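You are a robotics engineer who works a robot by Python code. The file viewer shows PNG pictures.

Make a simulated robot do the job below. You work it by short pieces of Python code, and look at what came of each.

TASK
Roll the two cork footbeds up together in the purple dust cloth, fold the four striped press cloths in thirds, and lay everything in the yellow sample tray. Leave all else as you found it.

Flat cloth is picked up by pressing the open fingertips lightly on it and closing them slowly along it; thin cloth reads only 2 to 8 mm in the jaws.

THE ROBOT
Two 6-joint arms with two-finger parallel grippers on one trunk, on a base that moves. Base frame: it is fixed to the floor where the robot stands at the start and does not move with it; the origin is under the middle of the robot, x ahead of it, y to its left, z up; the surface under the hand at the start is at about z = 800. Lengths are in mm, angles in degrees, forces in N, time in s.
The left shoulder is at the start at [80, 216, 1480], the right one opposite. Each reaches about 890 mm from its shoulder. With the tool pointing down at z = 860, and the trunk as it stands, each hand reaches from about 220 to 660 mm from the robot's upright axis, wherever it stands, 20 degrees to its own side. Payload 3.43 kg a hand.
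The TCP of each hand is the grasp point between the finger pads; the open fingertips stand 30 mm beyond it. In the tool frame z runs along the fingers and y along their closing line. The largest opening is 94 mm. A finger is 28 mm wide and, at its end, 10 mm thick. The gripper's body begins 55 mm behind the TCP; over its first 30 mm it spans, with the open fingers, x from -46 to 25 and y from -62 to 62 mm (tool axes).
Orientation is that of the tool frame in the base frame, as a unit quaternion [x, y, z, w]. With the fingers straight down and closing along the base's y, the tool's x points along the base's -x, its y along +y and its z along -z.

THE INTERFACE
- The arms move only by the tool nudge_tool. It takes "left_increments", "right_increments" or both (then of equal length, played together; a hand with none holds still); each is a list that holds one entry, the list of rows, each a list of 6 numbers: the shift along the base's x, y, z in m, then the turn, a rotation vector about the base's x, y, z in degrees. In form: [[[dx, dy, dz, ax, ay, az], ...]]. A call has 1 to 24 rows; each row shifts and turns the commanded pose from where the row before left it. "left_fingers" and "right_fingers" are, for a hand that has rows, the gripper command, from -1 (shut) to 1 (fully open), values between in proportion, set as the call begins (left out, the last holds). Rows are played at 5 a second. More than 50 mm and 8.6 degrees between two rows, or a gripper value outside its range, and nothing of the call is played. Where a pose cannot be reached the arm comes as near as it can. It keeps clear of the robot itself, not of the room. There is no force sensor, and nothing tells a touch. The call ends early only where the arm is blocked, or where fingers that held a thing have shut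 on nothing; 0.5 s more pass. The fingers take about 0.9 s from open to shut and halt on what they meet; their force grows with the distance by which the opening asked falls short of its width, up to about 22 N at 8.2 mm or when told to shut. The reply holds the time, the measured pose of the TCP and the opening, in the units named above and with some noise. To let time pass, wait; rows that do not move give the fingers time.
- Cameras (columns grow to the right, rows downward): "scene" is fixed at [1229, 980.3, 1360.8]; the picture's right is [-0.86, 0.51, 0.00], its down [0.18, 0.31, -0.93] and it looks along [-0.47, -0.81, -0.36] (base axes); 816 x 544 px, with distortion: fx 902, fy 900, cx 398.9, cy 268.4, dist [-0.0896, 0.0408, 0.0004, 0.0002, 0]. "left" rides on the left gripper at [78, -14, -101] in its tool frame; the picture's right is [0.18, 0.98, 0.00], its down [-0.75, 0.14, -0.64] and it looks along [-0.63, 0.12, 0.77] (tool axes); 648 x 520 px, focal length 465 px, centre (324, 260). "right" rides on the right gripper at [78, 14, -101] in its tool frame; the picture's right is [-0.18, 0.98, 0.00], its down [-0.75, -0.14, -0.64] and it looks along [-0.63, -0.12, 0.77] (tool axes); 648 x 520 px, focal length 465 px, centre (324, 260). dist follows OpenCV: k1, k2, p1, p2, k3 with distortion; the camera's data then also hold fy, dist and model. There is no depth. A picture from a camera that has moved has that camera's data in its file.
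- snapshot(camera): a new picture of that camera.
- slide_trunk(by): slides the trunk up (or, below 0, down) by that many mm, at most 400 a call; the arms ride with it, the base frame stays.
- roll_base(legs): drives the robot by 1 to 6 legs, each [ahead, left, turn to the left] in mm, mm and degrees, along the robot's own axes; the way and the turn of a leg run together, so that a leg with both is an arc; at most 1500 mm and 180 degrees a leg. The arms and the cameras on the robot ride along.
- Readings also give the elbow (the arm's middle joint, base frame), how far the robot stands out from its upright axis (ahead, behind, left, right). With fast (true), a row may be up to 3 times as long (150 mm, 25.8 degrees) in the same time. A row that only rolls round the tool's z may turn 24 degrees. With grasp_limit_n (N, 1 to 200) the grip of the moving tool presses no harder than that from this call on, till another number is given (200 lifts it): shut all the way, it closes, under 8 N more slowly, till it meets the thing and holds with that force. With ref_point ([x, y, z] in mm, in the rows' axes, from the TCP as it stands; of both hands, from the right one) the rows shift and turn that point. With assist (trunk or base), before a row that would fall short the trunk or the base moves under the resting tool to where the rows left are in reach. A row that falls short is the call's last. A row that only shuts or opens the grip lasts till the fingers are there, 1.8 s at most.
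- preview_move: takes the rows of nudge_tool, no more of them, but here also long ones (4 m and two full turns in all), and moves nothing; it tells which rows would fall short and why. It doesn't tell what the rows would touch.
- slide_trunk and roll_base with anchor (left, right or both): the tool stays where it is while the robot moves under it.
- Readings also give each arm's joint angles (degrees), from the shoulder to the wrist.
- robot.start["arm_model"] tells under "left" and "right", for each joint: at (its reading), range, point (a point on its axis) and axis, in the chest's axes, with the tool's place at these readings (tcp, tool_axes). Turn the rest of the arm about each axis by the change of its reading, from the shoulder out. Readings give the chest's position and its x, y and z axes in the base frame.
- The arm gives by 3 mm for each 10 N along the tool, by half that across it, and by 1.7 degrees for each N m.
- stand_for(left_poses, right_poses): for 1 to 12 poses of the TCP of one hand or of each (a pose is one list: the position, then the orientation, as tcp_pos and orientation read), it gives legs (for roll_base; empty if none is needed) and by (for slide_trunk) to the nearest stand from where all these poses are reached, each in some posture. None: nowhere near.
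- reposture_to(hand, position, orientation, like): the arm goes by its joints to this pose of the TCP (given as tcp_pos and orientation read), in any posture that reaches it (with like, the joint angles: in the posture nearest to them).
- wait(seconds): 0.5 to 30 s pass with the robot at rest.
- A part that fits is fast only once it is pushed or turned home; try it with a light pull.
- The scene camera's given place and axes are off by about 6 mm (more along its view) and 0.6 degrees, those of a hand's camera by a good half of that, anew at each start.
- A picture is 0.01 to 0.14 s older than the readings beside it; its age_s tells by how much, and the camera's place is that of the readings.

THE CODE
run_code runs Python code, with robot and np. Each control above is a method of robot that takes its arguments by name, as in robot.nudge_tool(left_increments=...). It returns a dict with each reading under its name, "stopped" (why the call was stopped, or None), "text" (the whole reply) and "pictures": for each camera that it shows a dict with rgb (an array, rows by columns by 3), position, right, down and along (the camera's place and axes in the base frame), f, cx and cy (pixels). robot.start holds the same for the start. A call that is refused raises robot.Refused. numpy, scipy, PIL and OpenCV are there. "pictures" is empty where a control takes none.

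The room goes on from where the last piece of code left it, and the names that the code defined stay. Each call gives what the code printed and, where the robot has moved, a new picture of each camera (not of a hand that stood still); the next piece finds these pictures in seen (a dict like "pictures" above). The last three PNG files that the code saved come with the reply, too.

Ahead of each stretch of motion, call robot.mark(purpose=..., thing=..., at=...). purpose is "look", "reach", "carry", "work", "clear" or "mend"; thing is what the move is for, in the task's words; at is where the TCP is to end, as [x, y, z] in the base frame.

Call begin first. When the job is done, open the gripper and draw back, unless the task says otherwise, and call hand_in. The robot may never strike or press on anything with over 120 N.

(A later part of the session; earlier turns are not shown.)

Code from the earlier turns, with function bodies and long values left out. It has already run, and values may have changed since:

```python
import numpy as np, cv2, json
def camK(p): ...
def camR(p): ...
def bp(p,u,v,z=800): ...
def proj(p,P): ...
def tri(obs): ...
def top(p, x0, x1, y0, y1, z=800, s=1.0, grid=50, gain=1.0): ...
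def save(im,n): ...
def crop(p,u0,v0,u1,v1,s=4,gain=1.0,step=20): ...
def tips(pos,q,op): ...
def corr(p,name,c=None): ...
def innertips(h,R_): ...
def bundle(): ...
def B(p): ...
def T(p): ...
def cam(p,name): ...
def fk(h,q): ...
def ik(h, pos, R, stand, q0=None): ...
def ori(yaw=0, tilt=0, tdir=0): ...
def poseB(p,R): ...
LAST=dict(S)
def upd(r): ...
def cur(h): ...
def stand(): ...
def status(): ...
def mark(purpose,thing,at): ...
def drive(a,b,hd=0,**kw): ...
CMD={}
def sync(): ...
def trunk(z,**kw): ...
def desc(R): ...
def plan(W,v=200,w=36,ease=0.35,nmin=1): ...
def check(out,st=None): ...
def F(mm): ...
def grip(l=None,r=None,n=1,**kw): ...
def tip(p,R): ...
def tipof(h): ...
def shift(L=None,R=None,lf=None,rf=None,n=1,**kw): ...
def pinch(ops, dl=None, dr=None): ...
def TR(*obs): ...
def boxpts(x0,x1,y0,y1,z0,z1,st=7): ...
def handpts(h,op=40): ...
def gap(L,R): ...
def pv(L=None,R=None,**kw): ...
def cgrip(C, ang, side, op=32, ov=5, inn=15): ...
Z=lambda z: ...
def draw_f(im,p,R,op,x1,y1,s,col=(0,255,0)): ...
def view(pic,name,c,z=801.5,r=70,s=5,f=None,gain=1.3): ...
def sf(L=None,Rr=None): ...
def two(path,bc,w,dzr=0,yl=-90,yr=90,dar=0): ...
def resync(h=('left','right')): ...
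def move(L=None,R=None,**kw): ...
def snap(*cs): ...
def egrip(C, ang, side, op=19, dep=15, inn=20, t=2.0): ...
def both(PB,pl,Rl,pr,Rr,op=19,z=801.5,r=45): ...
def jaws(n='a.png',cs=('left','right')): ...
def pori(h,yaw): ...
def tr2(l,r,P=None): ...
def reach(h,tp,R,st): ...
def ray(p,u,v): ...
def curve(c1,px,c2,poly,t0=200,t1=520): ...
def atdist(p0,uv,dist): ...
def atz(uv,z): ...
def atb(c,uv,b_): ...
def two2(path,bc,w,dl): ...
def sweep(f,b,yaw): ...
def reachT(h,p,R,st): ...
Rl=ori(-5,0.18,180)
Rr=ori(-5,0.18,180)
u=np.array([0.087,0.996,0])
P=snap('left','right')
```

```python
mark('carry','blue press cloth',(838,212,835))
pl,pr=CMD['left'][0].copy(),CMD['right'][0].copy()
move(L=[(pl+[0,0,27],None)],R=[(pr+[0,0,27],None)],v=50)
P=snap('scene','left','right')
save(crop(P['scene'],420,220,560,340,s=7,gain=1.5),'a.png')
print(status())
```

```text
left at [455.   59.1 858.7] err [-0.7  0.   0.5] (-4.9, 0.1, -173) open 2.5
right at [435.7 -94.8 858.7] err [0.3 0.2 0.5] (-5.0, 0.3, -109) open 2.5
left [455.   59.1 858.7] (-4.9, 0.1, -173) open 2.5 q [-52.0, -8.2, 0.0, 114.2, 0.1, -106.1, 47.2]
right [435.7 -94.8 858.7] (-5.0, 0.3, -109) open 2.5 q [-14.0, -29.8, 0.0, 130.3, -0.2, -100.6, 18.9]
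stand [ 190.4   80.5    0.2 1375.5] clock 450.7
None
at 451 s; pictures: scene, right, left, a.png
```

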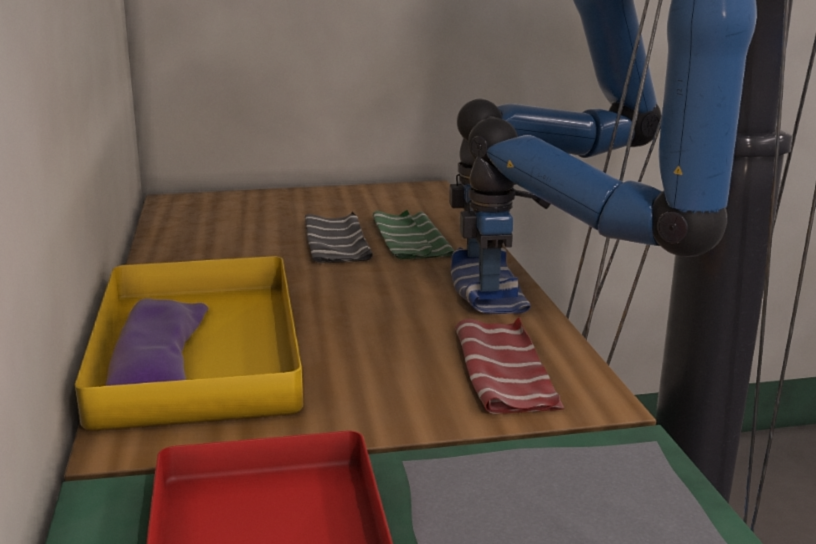

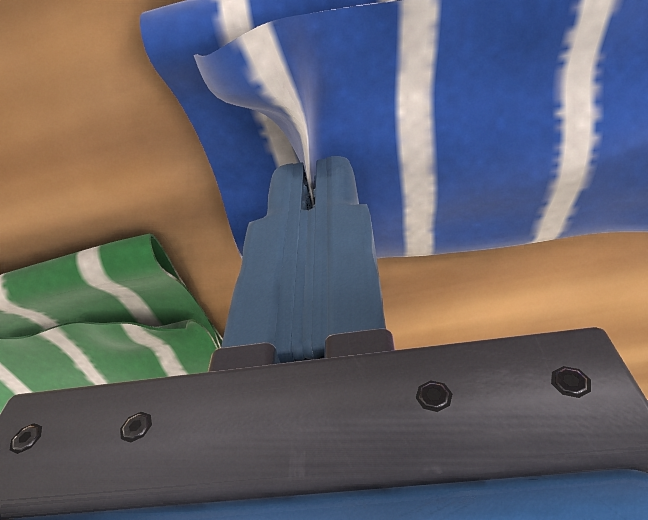

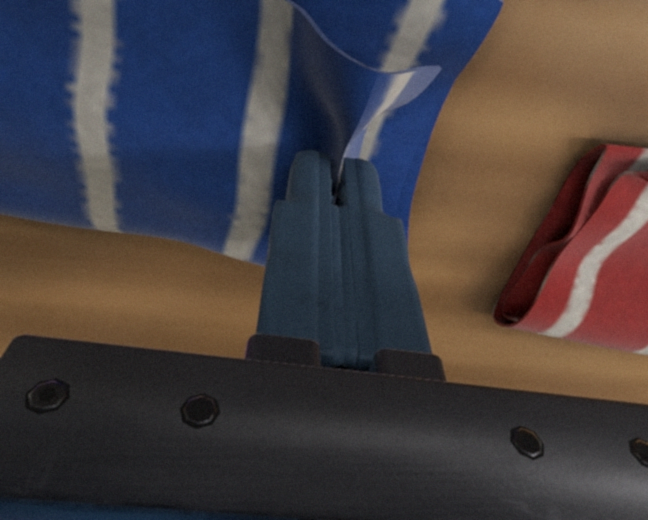

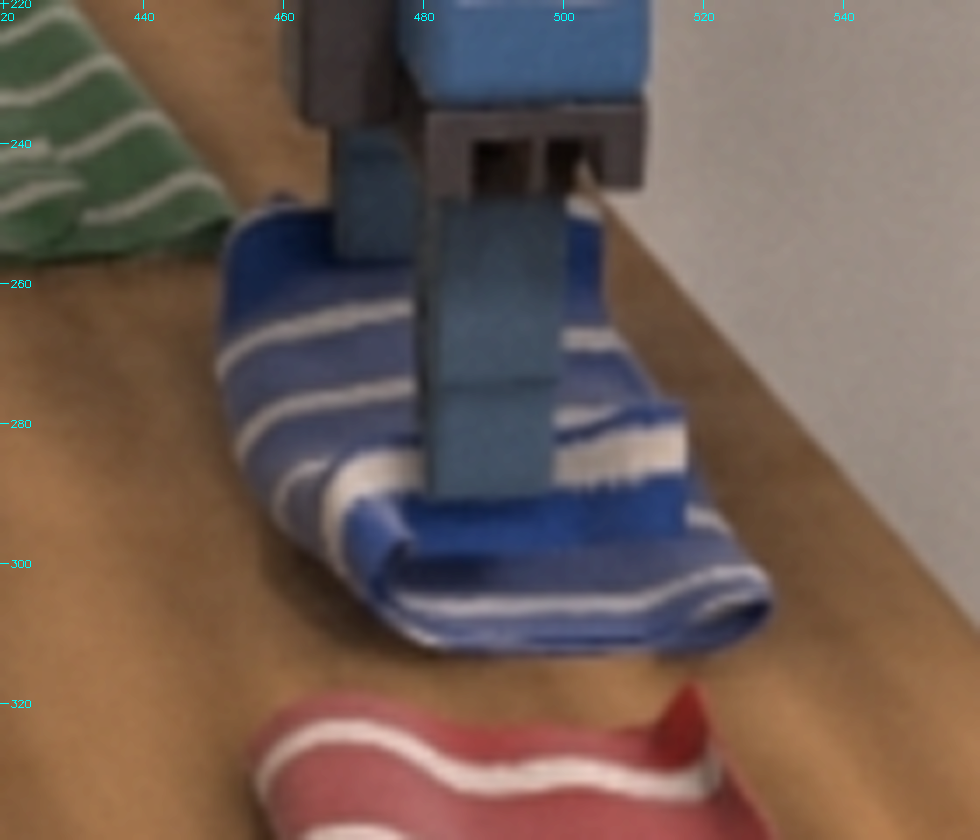

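```python
mark('mend','blue press cloth',(457,78,836))
move(L=[(pl+[0,0,4.5],None)],R=[(pr+[0,0,4.5],None)],v=60)
shift(L=u*9,R=-u*9,lf=F(22),rf=F(22),n=2)
shift(L=u*14,R=-u*14,lf=F(52),rf=F(52),n=3)
P=snap('scene','left','right')
save(crop(P['scene'],420,220,560,340,s=7,gain=1.5),'a.png')
print(status())
```

```text
left at [454.7  58.8 835.9] err [-1.  -0.3  0.2] (-4.9, 0.1, -173) open 2.5
right at [436.  -95.  836.2] err [0.6 0.  0.5] (-5.0, 0.3, -109) open 2.5
left [457.   82.2 835.4] (-4.9, 0.1, -173) open 51.5 q [-48.8, -11.3, 0.0, 112.9, 0.1, -101.7, 44.0]
right [ 432.8 -117.4  835.6] (-5.2, 0.2, -128) open 52.6 q [-6.4, -31.1, 0.0, 126.8, -0.1, -95.8, 11.4]
stand [ 190.3   80.6    0.2 1375.5] clock 454.4
None
at 454 s; pictures: scene, right, left, a.png
```

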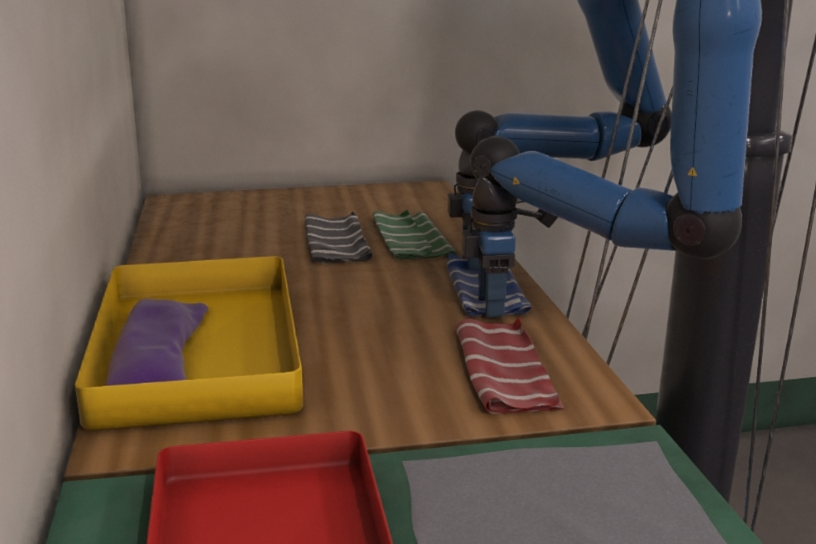

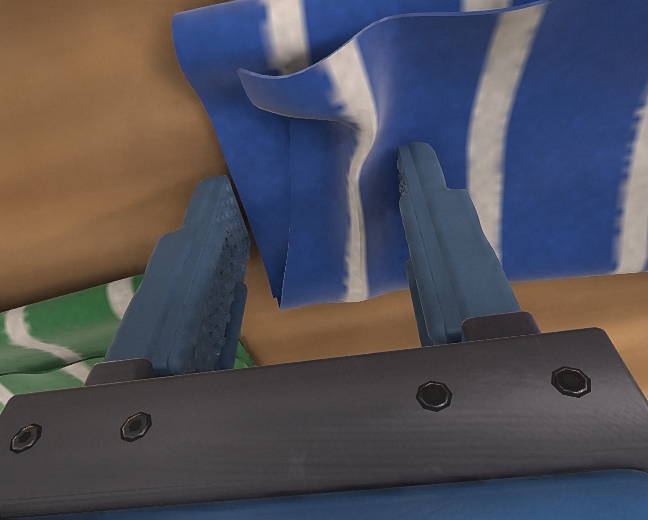

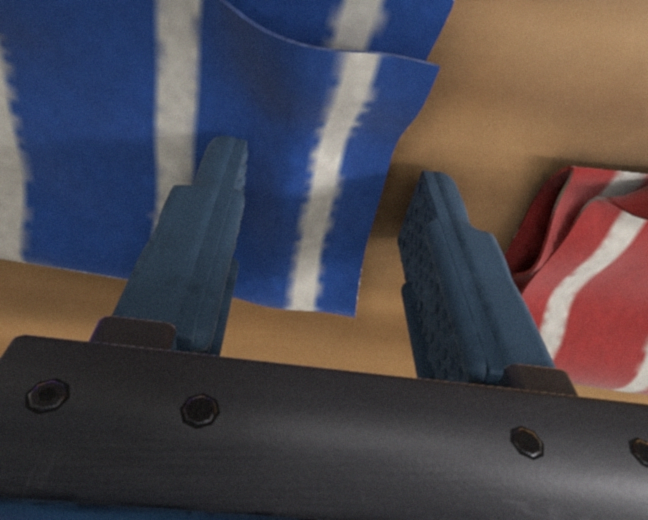

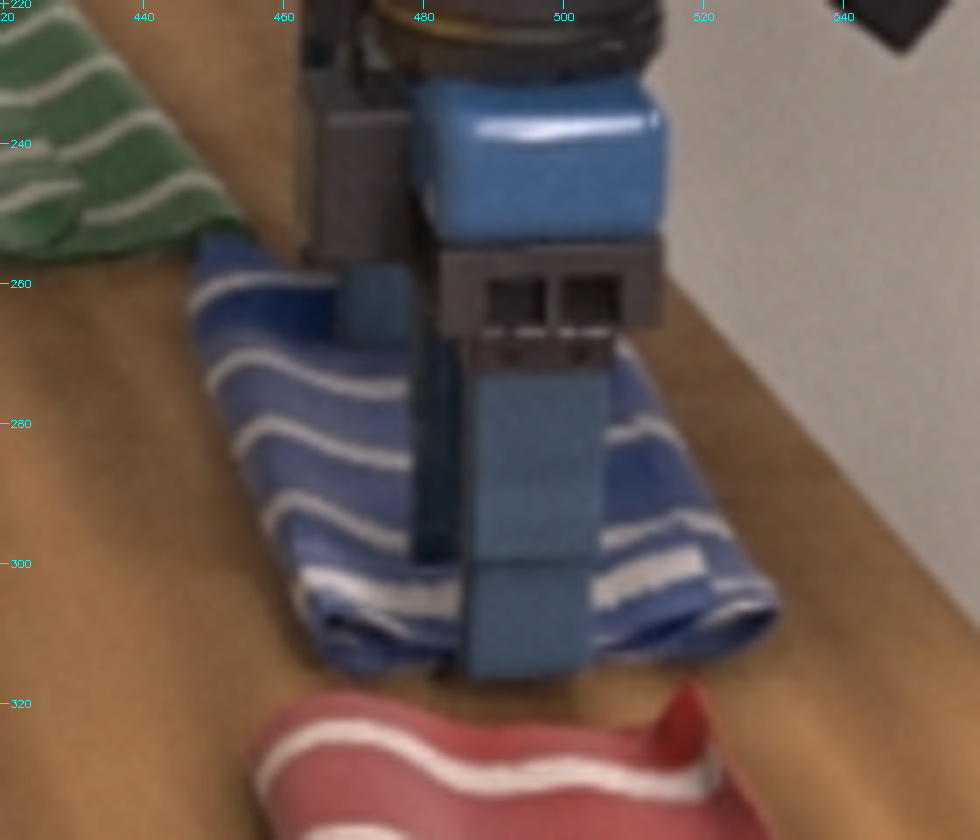

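```python
mark('mend','blue press cloth',(457,70,870))
L=[((458,86,837),None),((459,88,858),ori(-15,0.18,180)),((458,80,872),ori(-55,0.18,180)),((457,70,872),ori(-95,0.18,180))]
R=[((431,-136,837),None),((431,-134,858),ori(5,0.18,180)),((434,-120,872),ori(45,0.18,180)),((437,-108,872),ori(85,0.18,180))]
pv(L=L,R=R,v=[50,80,100,100],w=42)
```

```text
rows 15 gaps [77, 82, 94, 97, 87, 76, 66, 58, 53, 51, 53, 57, 64, 70, 76, 79] 79
min b {'left': 6, 'right': -210}
every row is in reach
at 454 s; pictures: scene
```

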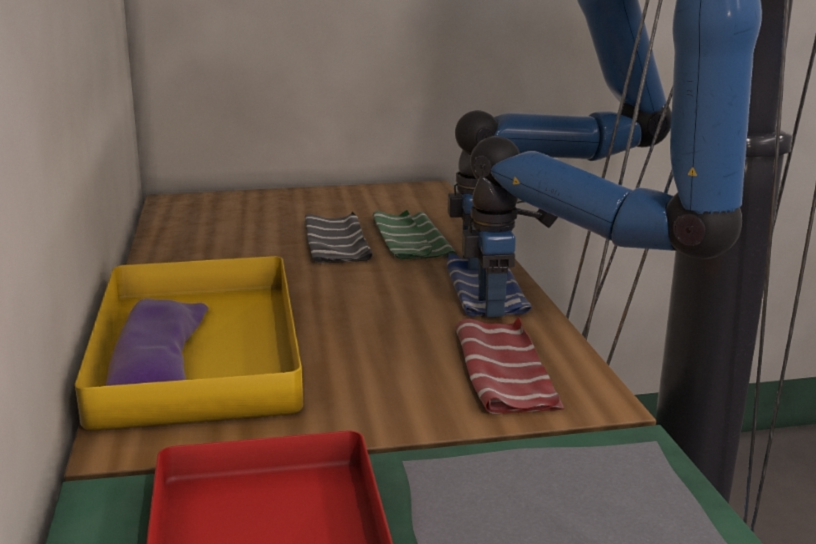

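```python
move(L=L,R=R,v=[50,80,100,100],w=42)
print(status())
print([ (j['range']) for j in robot.start['arm_model']['left']['joints']] if 'joints' in robot.start['arm_model']['left'] else robot.start['arm_model']['left'].keys())
for h,p,y in (('left',(838,224,832),-90),('right',(838,46,832),90),('left',(838,224,915),-90),('right',(838,46,915),90),('left',(505,365,831),-96),('right',(487,187,831),84)):
    print(h,p,reachT(h,np.array(p,float),ori(y),stand()))
P=snap('scene','left','right')
a=view(P,'left',(457,50),z=806,r=80,s=4,f=(np.array([457,70,0]),ori(-95),52))
b=view(P,'right',(437,-90),z=806,r=80,s=4,f=(np.array([437,-108,0]),ori(85),52))
save(np.hstack([a,b]),'v.png')
```

```text
left at [456.2  70.5 871.6] err [-0.8  0.5 -0.4] (-94.9, 0.1, -128) open 51.5
right at [ 437.2 -108.   872.1] err [0.2 0.  0.1] (85.1, 0.1, -128) open 52.6
left [456.2  70.5 871.6] (-94.9, 0.1, -128) open 51.5 q [-50.4, -9.2, 0.0, 117.5, 0.2, -108.3, -44.3]
right [ 437.2 -108.   872.1] (85.1, 0.1, -128) open 52.6 q [-9.5, -29.9, 0.0, 132.7, -0.1, -102.8, -75.7]
stand [ 190.6   80.4    0.2 1375.5] clock 457.8
None
dict_keys(['at', 'range', 'point', 'axis', 'slides', 'tcp', 'tool_axes'])
left (838, 224, 832) (0.0, [-7, 41, 39, 0, -80, -83], 'elbow z', 1126)
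right (838, 46, 832) (0.5, [-18, 55, 12, 0, -67, -72], 'elbow z', 1195)
left (838, 224, 915) (0.0, [-7, 38, 60, 0, -98, -83], 'elbow z', 1113)
right (838, 46, 915) (0.0, [-17, 43, 50, 0, -93, -72], 'elbow z', 1137)
left (505, 365, 831) (0.0, [16, -18, 117, 0, -100, -112], 'elbow z', 1018)
right (487, 187, 831) (0.0, [-56, 5, 95, 0, -100, -28], 'elbow z', 1017)
at 458 s; pictures: scene, right, left, v.png
```

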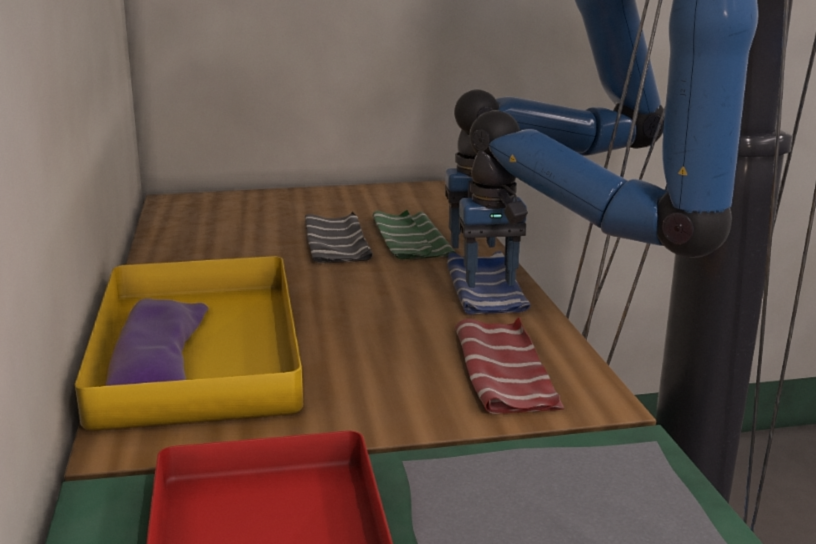

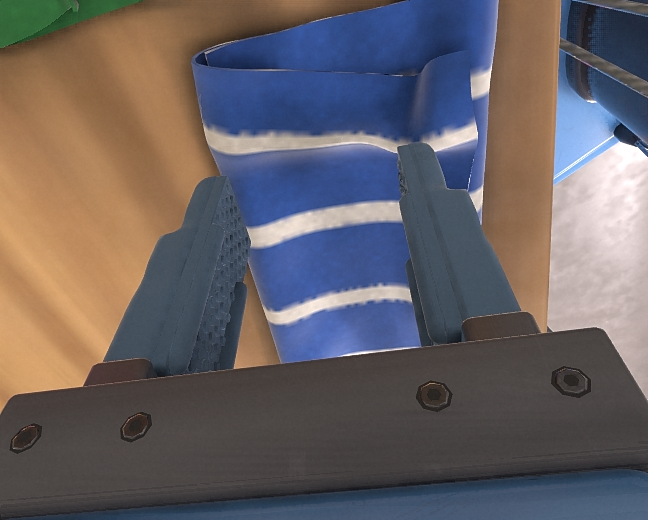

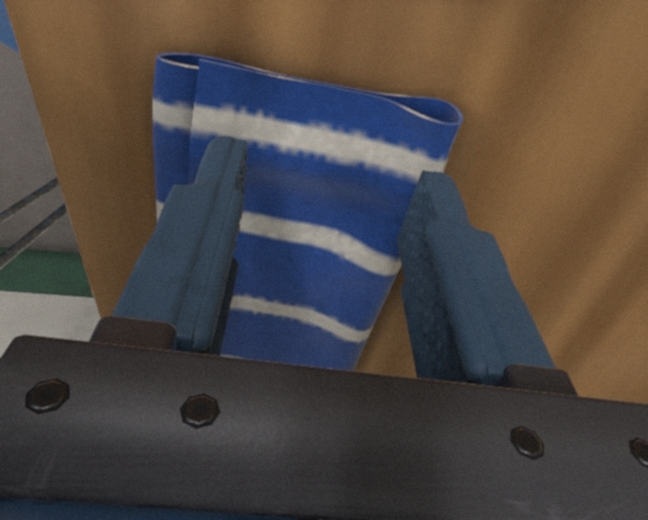

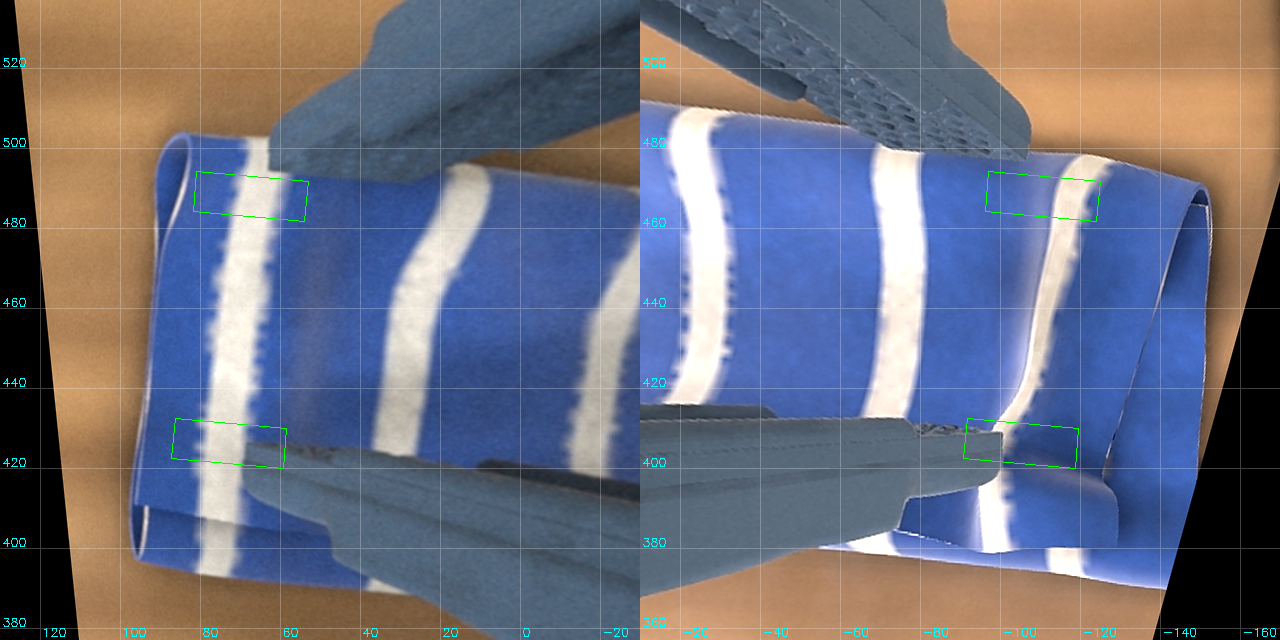

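```python
mark('mend','blue press cloth',(448.5,56,830.6))
Rl=ori(-97,0.18,180); Rr=ori(83,0.18,180)
move(L=[((449,56,848),Rl),((449,56,830.6),Rl)],R=[((432.5,-72,848),Rr),((432.5,-72,830.6),Rr)],v=[120,50])
z0=np.zeros(3)
pinch([52,40,28,16],z0,z0)
print(status())
P=snap('left','right')
save(np.hstack([crop(P[c],130,0,530,330,s=2,gain=1.6 if c=='left' else 1.15) for c in ('left','right')]),'a.png')
```

```text
left at [448.   56.  833.3] err [-1.  -0.   2.7] (-96.4, 0.1, -38) open 51.8
right at [432.6 -71.6 833. ] err [0.1 0.4 2.4] (83.0, 0.3, -65) open 52.2
open 39.2 40.3; open 27.7 28.4; open 16.2 15.1; 
left [448.5  55.9 833.4] (-97.1, 0.4, -110) open 16.2 q [-53.2, -9.0, 0.0, 110.4, 0.3, -101.3, -43.7]
right [432.5 -71.7 833. ] (82.9, 0.2, 51) open 15.1 q [-21.1, -29.4, 0.0, 125.4, 0.2, -95.8, -61.8]
stand [ 189.8   80.9    0.2 1375.5] clock 463.6
None
at 464 s; pictures: scene, right, left, a.png
```

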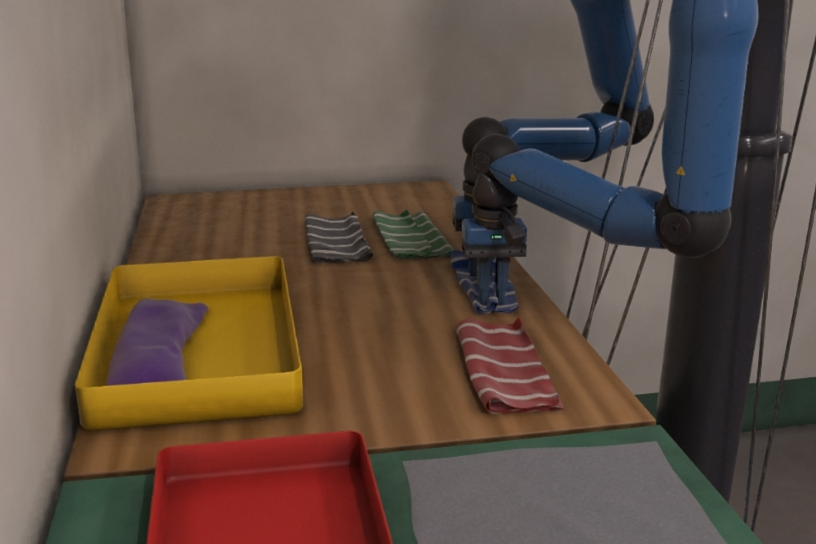

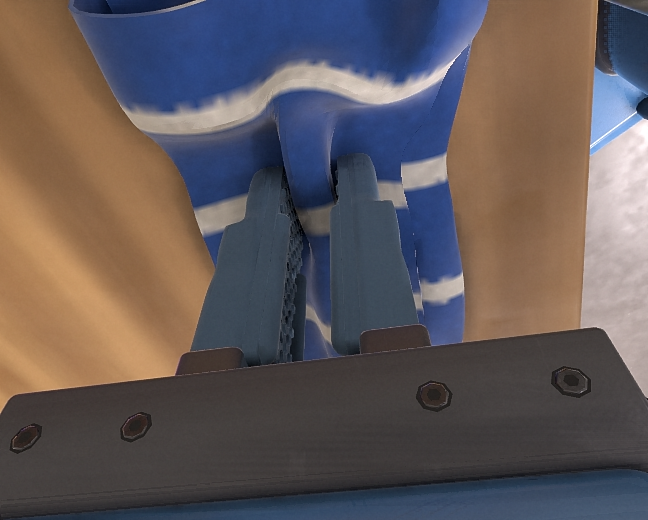

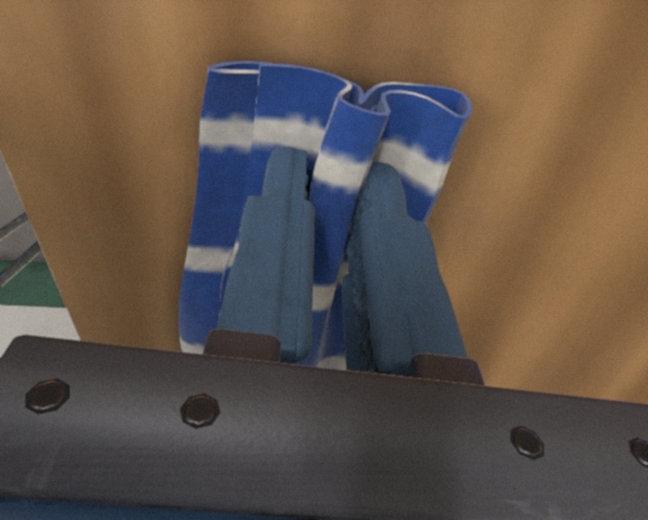

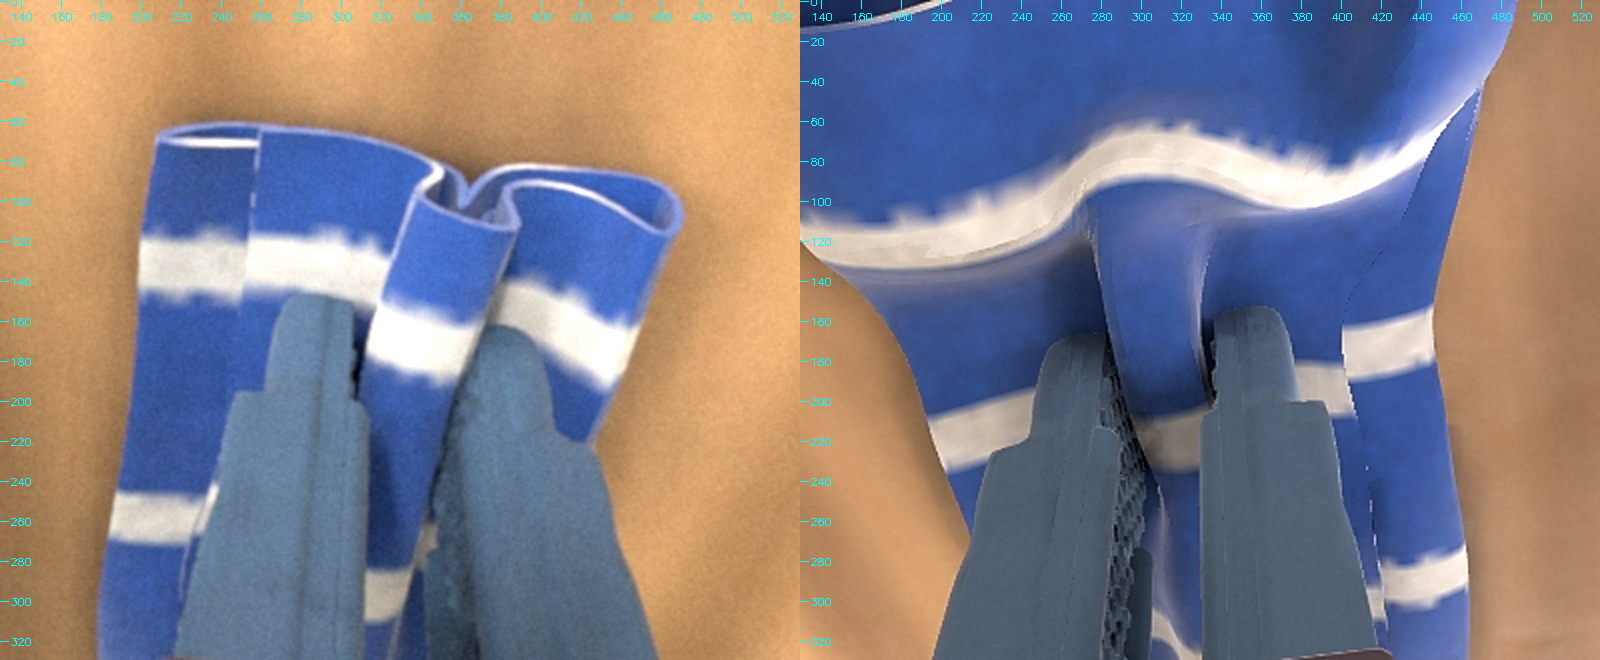

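```python
shift(L=z0,R=z0,lf=-1,rf=-1,n=4)
print(status())
P=snap('left','right')
save(np.hstack([crop(P[c],130,0,530,330,s=2,gain=1.6 if c=='left' else 1.15) for c in ('left','right')]),'a.png')
```

```text
left [448.8  55.4 833.4] (-96.9, 0.0, 0) open 11.5 q [-53.4, -8.8, 0.0, 110.2, 0.1, -101.5, -43.4]
right [433.  -71.8 833. ] (82.9, 0.3, 115) open 10.4 q [-21.0, -29.2, 0.0, 125.3, 0.2, -96.1, -61.9]
stand [ 189.8   80.9    0.2 1375.5] clock 465.0
None
at 465 s; pictures: scene, right, left, a.png
```

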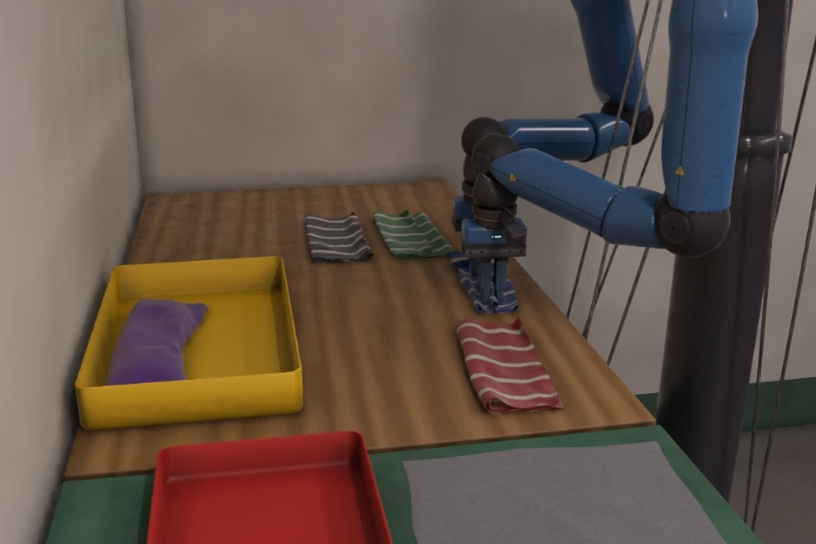

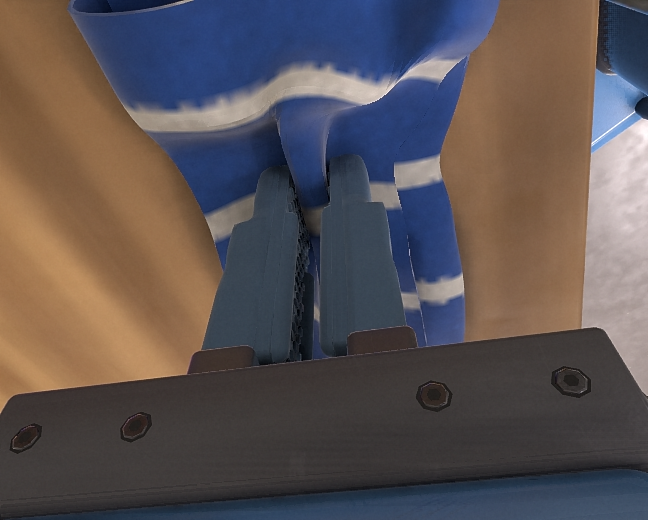

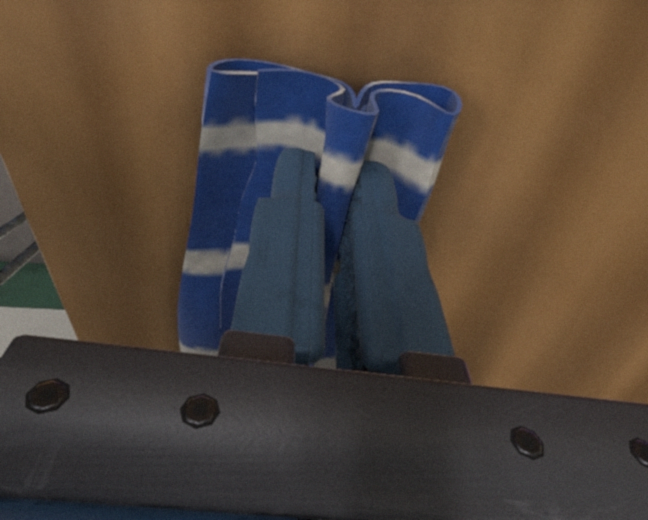

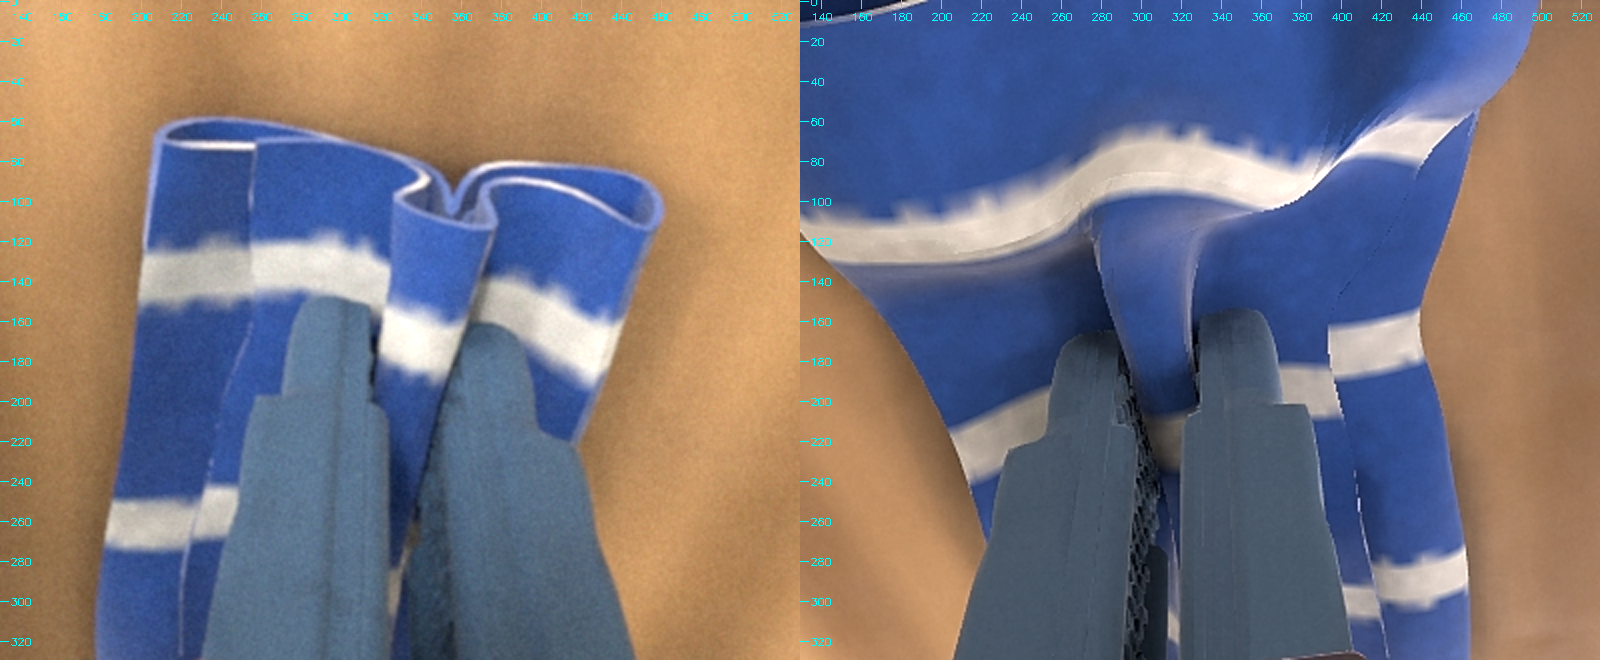

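```python
mark('carry','blue press cloth',(838,200,835))
pl,pr=CMD['left'][0].copy(),CMD['right'][0].copy()
move(L=[(pl+[0,0,34],None)],R=[(pr+[0,0,34],None)],v=50)
P=snap('scene','left','right')
save(crop(P['scene'],420,220,560,340,s=7,gain=1.5),'a.png')
print(status())
```

```text
left at [447.6  56.2 864.8] err [-1.4  0.2  0.2] (-96.9, 0.4, 160) open 10.1
right at [432.7 -71.9 865.2] err [0.2 0.1 0.6] (82.8, 0.2, 141) open 10.4
left [447.6  56.2 864.8] (-96.9, 0.4, 160) open 10.1 q [-53.4, -8.2, 0.0, 115.3, 0.2, -107.5, -43.3]
right [432.7 -71.9 865.2] (82.8, 0.2, 141) open 10.4 q [-21.2, -29.0, 0.0, 131.0, 0.1, -102.1, -61.7]
stand [ 190.4   80.5    0.2 1375.5] clock 466.6
None
at 467 s; pictures: scene, right, left, a.png
```

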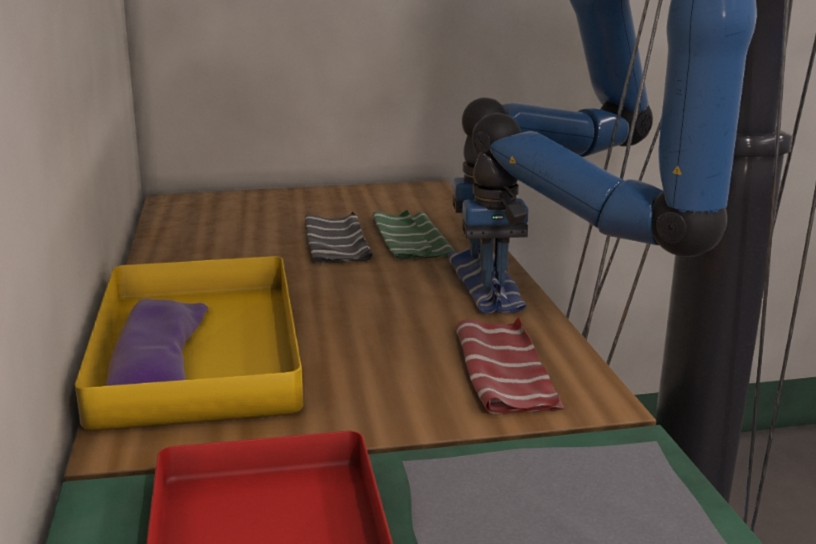

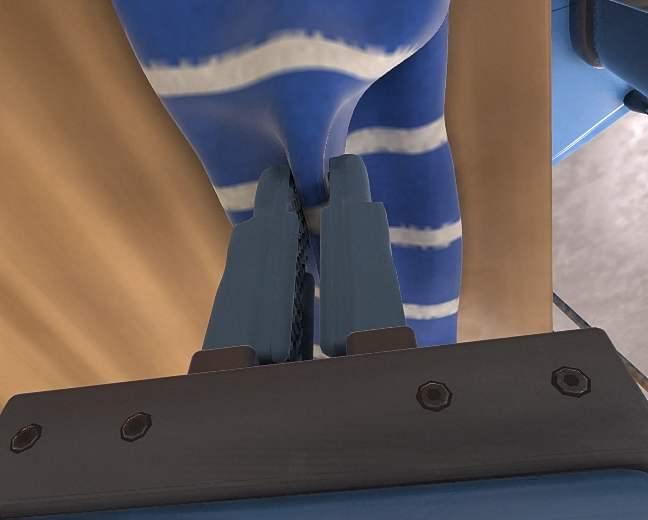

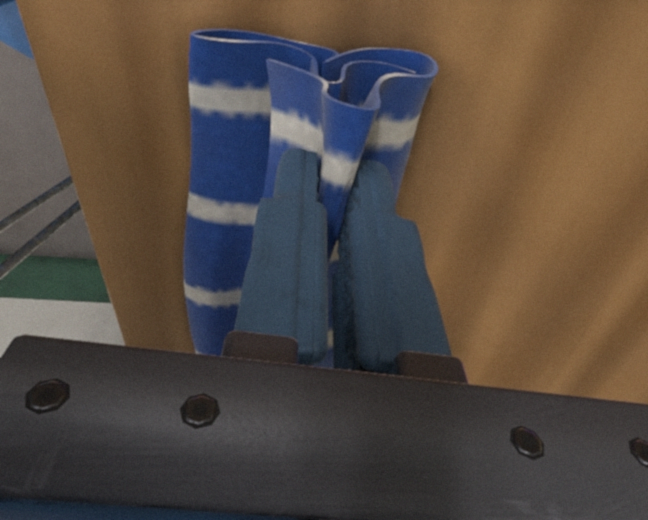

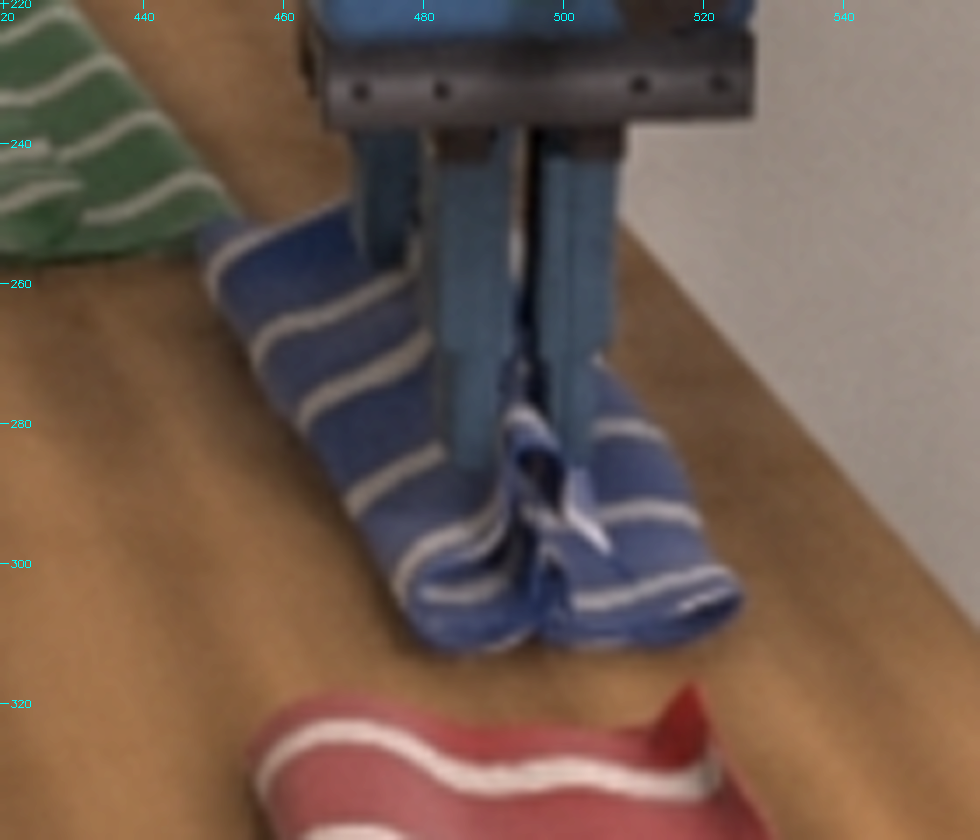

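```python
mark('mend','blue press cloth',(449,56,832))
move(L=[(pl+[0,0,1.6],None)],R=[(pr+[0,0,1.6],None)],v=50)
shift(L=z0,R=z0,lf=F(24),rf=F(24),n=2)
shift(L=z0,R=z0,lf=F(38),rf=F(38),n=2)
shift(L=z0,R=z0,lf=F(53),rf=F(53),n=2)
print(status())
P=snap('left','right')
save(np.hstack([crop(P[c],130,0,530,330,s=2,gain=1.6 if c=='left' else 1.15) for c in ('left','right')]),'a.png')
a=view(P,'left',(449,56),z=804.5,r=64,s=5,f=(cur('left')[0],cur('left')[1],53))
b=view(P,'right',(432,-72),z=804.5,r=64,s=5,f=(cur('right')[0],cur('right')[1],53))
save(np.hstack([a,b]),'v.png')
```

```text
left at [447.8  55.5 835.1] err [-1.2 -0.5  2.9] (-96.9, 0.2, -174) open 10.1
right at [432.3 -71.7 833.4] err [-0.2  0.3  1.2] (82.9, 0.1, 141) open 10.4
left [448.8  55.4 834.7] (-96.9, 0.1, -129) open 52.9 q [-53.3, -8.8, 0.0, 110.5, 0.2, -101.7, -43.5]
right [432.4 -71.7 833.4] (82.9, 0.2, 96) open 51.8 q [-21.3, -29.4, 0.0, 125.5, 0.2, -96.0, -61.7]
stand [ 190.2   80.6    0.2 1375.5] clock 471.0
None
at 471 s; pictures: scene, right, left, a.png, v.png
```

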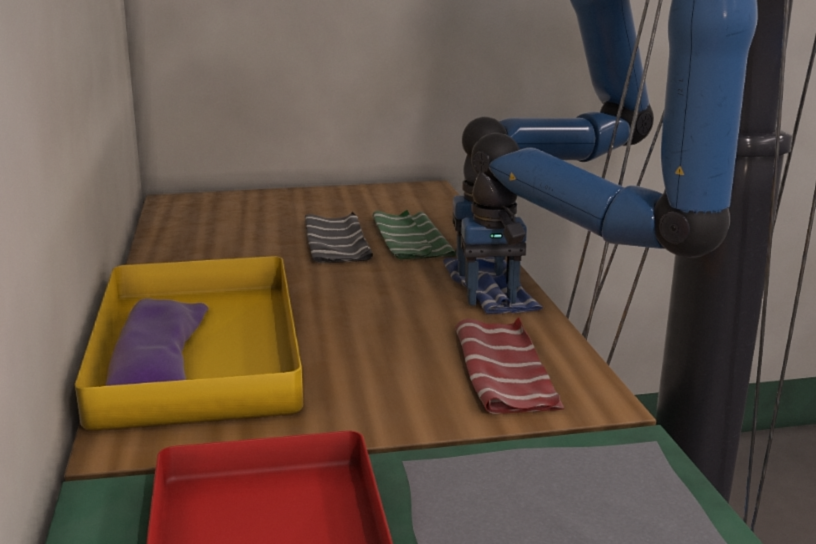

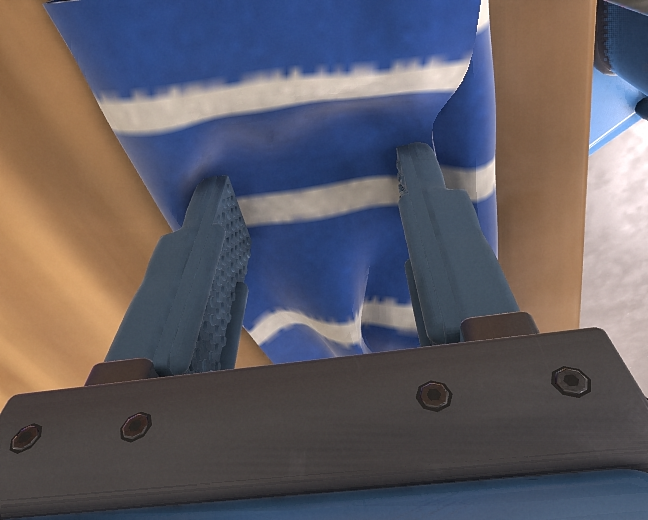

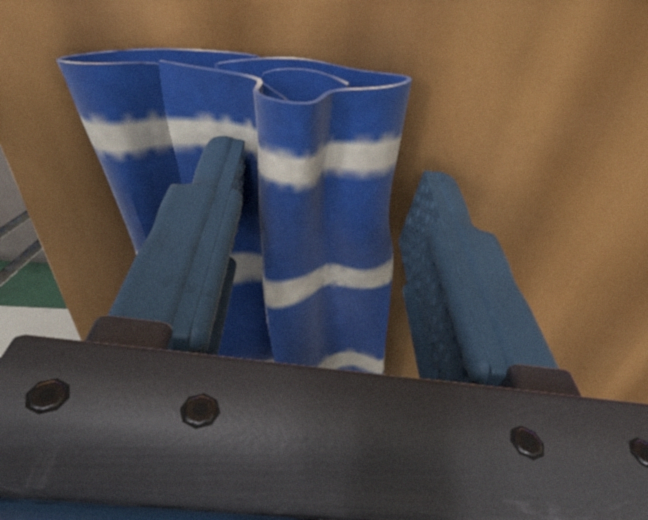

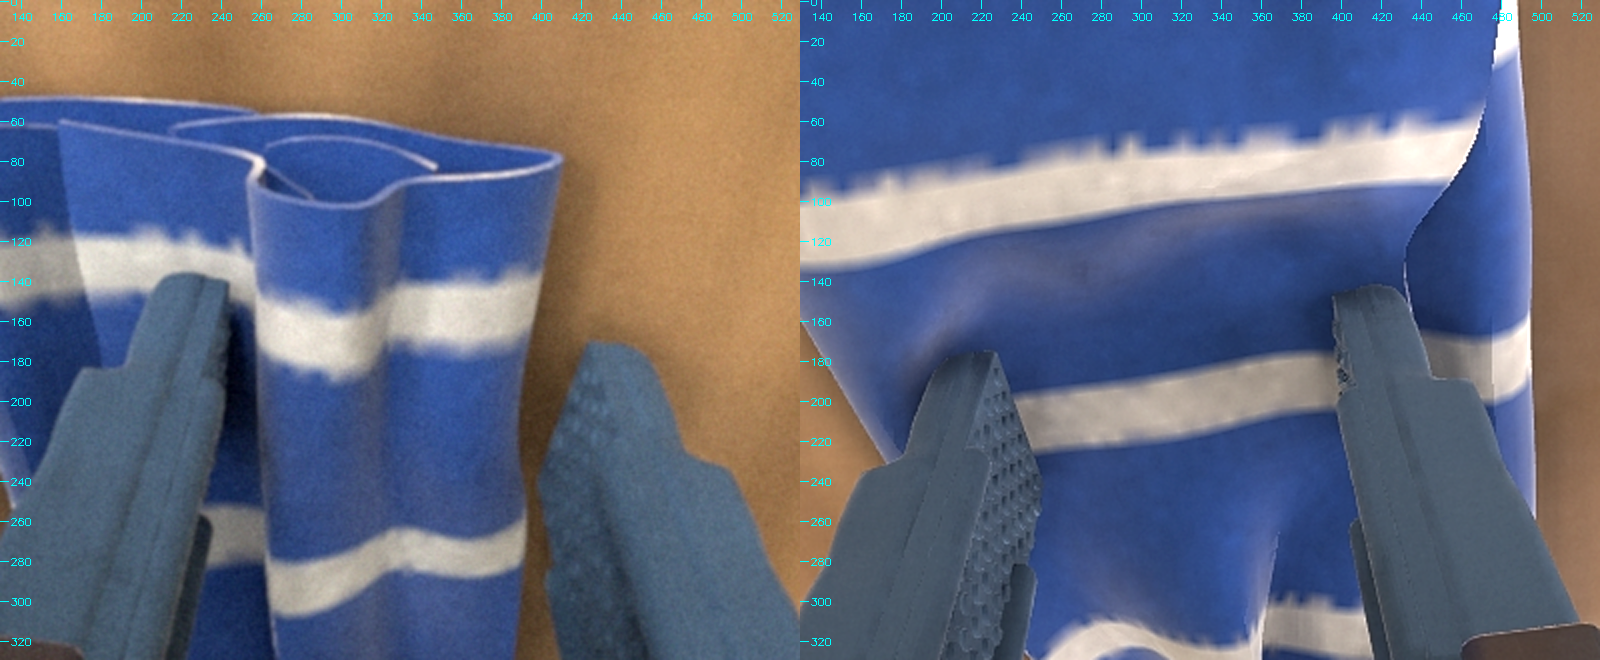

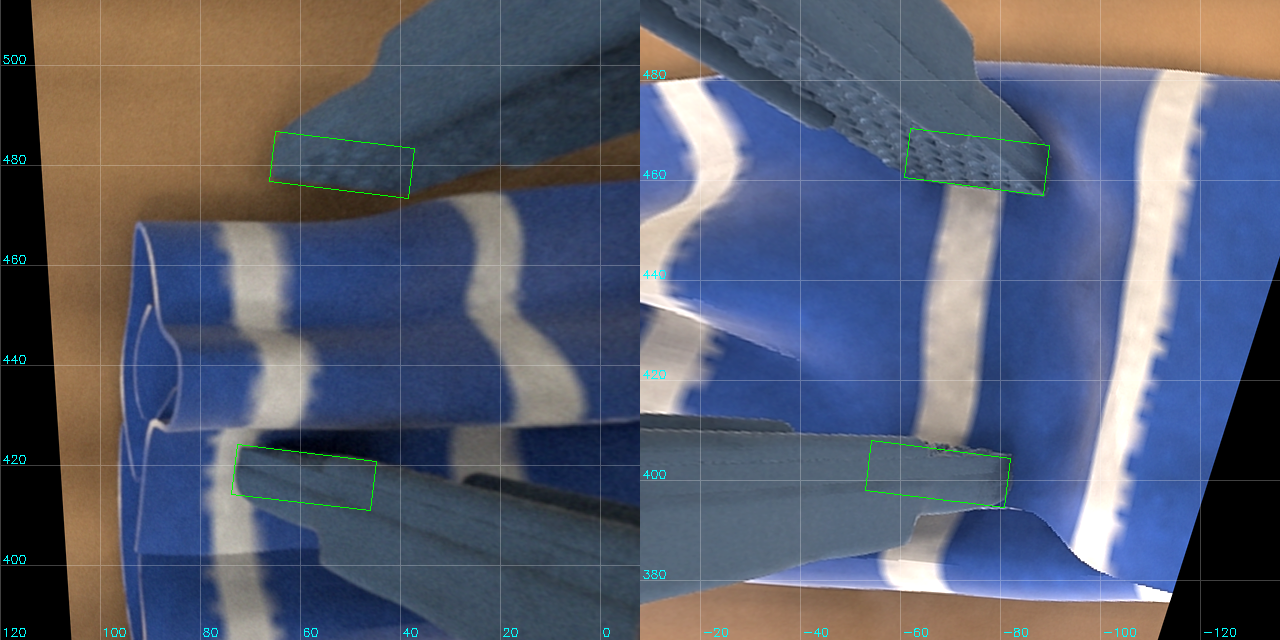

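```python
mark('mend','blue press cloth',(442.5,64,831))
Rl=ori(-92,0.18,180)
move(L=[((448,56,850),None),((440,60,858),None),((430,64,856),Rl),((429.5,64,846),Rl)],lf=F(37),v=70)
P=snap('left')
a=view(P,'left',(432,60),z=804.5,r=64,s=5,f=(cur('left')[0],cur('left')[1],37))
save(a,'v.png')
```

```text
left at [428.   64.2 846.3] err [-1.5  0.2  0.3] (-92.0, 0.2, -81) open 36.7
at 473 s; pictures: scene, left, v.png
```

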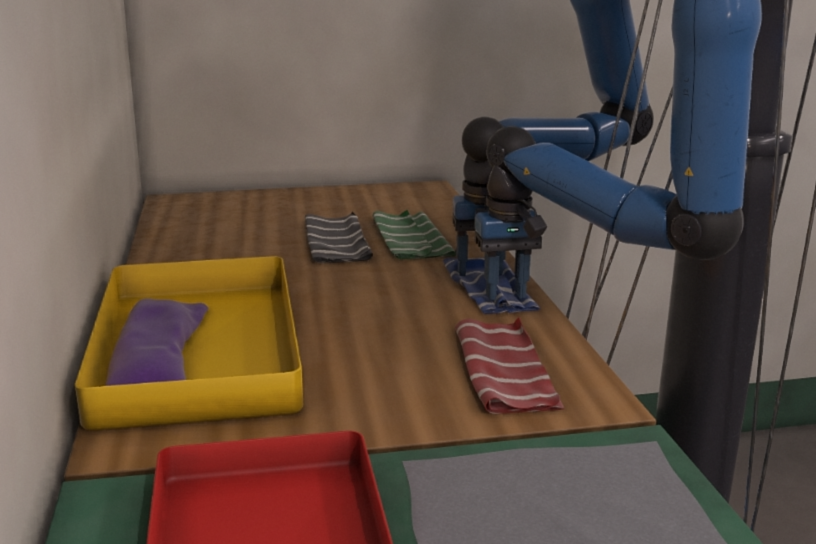

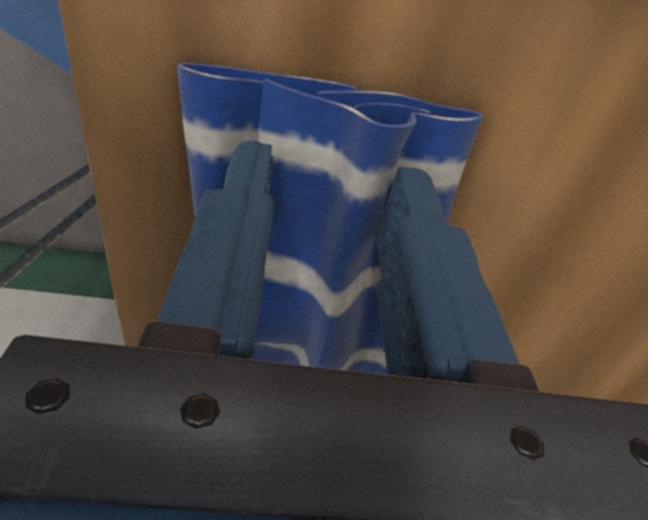

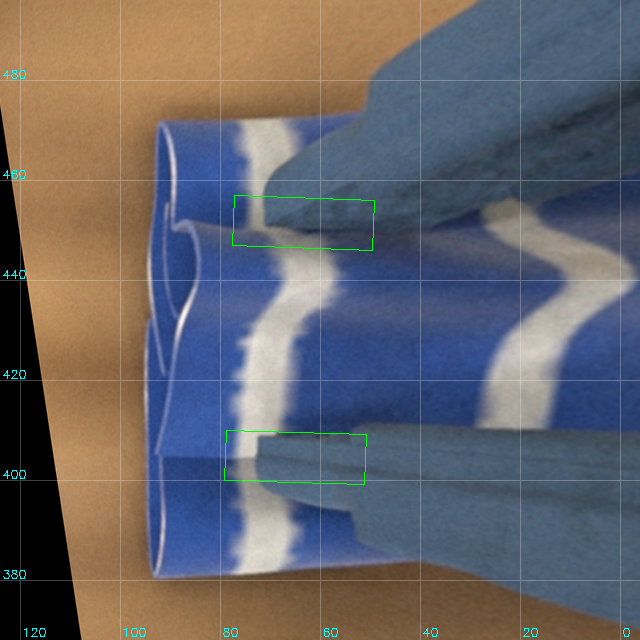

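```python
move(L=[((433,64,842),None),((433,64,831),None)],v=40)
P=snap('left'); i0=crop(P['left'],100,0,560,330,s=1.7,gain=1.6)
shift(L=[6.5,0,0],lf=F(50),n=2)
shift(L=[6.5,0,0],lf=F(63),n=2)
P=snap('left')
a=view(P,'left',(440,60),z=804.5,r=70,s=5,f=(cur('left')[0],cur('left')[1],63))
save(a,'v.png'); save(i0,'a.png'); print(status())
```

```text
left at [431.7  64.4 833.8] err [-1.3  0.4  2.8] (-92.0, 0.2, -81) open 36.7
left [444.3  63.6 833.6] (-92.0, 0.2, -171) open 61.9 q [-53.0, -10.2, 0.0, 111.6, 0.2, -101.5, -38.8]
right [432.2 -71.7 833.5] (82.9, 0.1, 51) open 52.2 q [-21.3, -29.3, 0.0, 125.4, 0.1, -96.1, -61.7]
stand [ 189.7   80.6    0.2 1375.5] clock 475.5
None
at 476 s; pictures: scene, left, v.png, a.png
```

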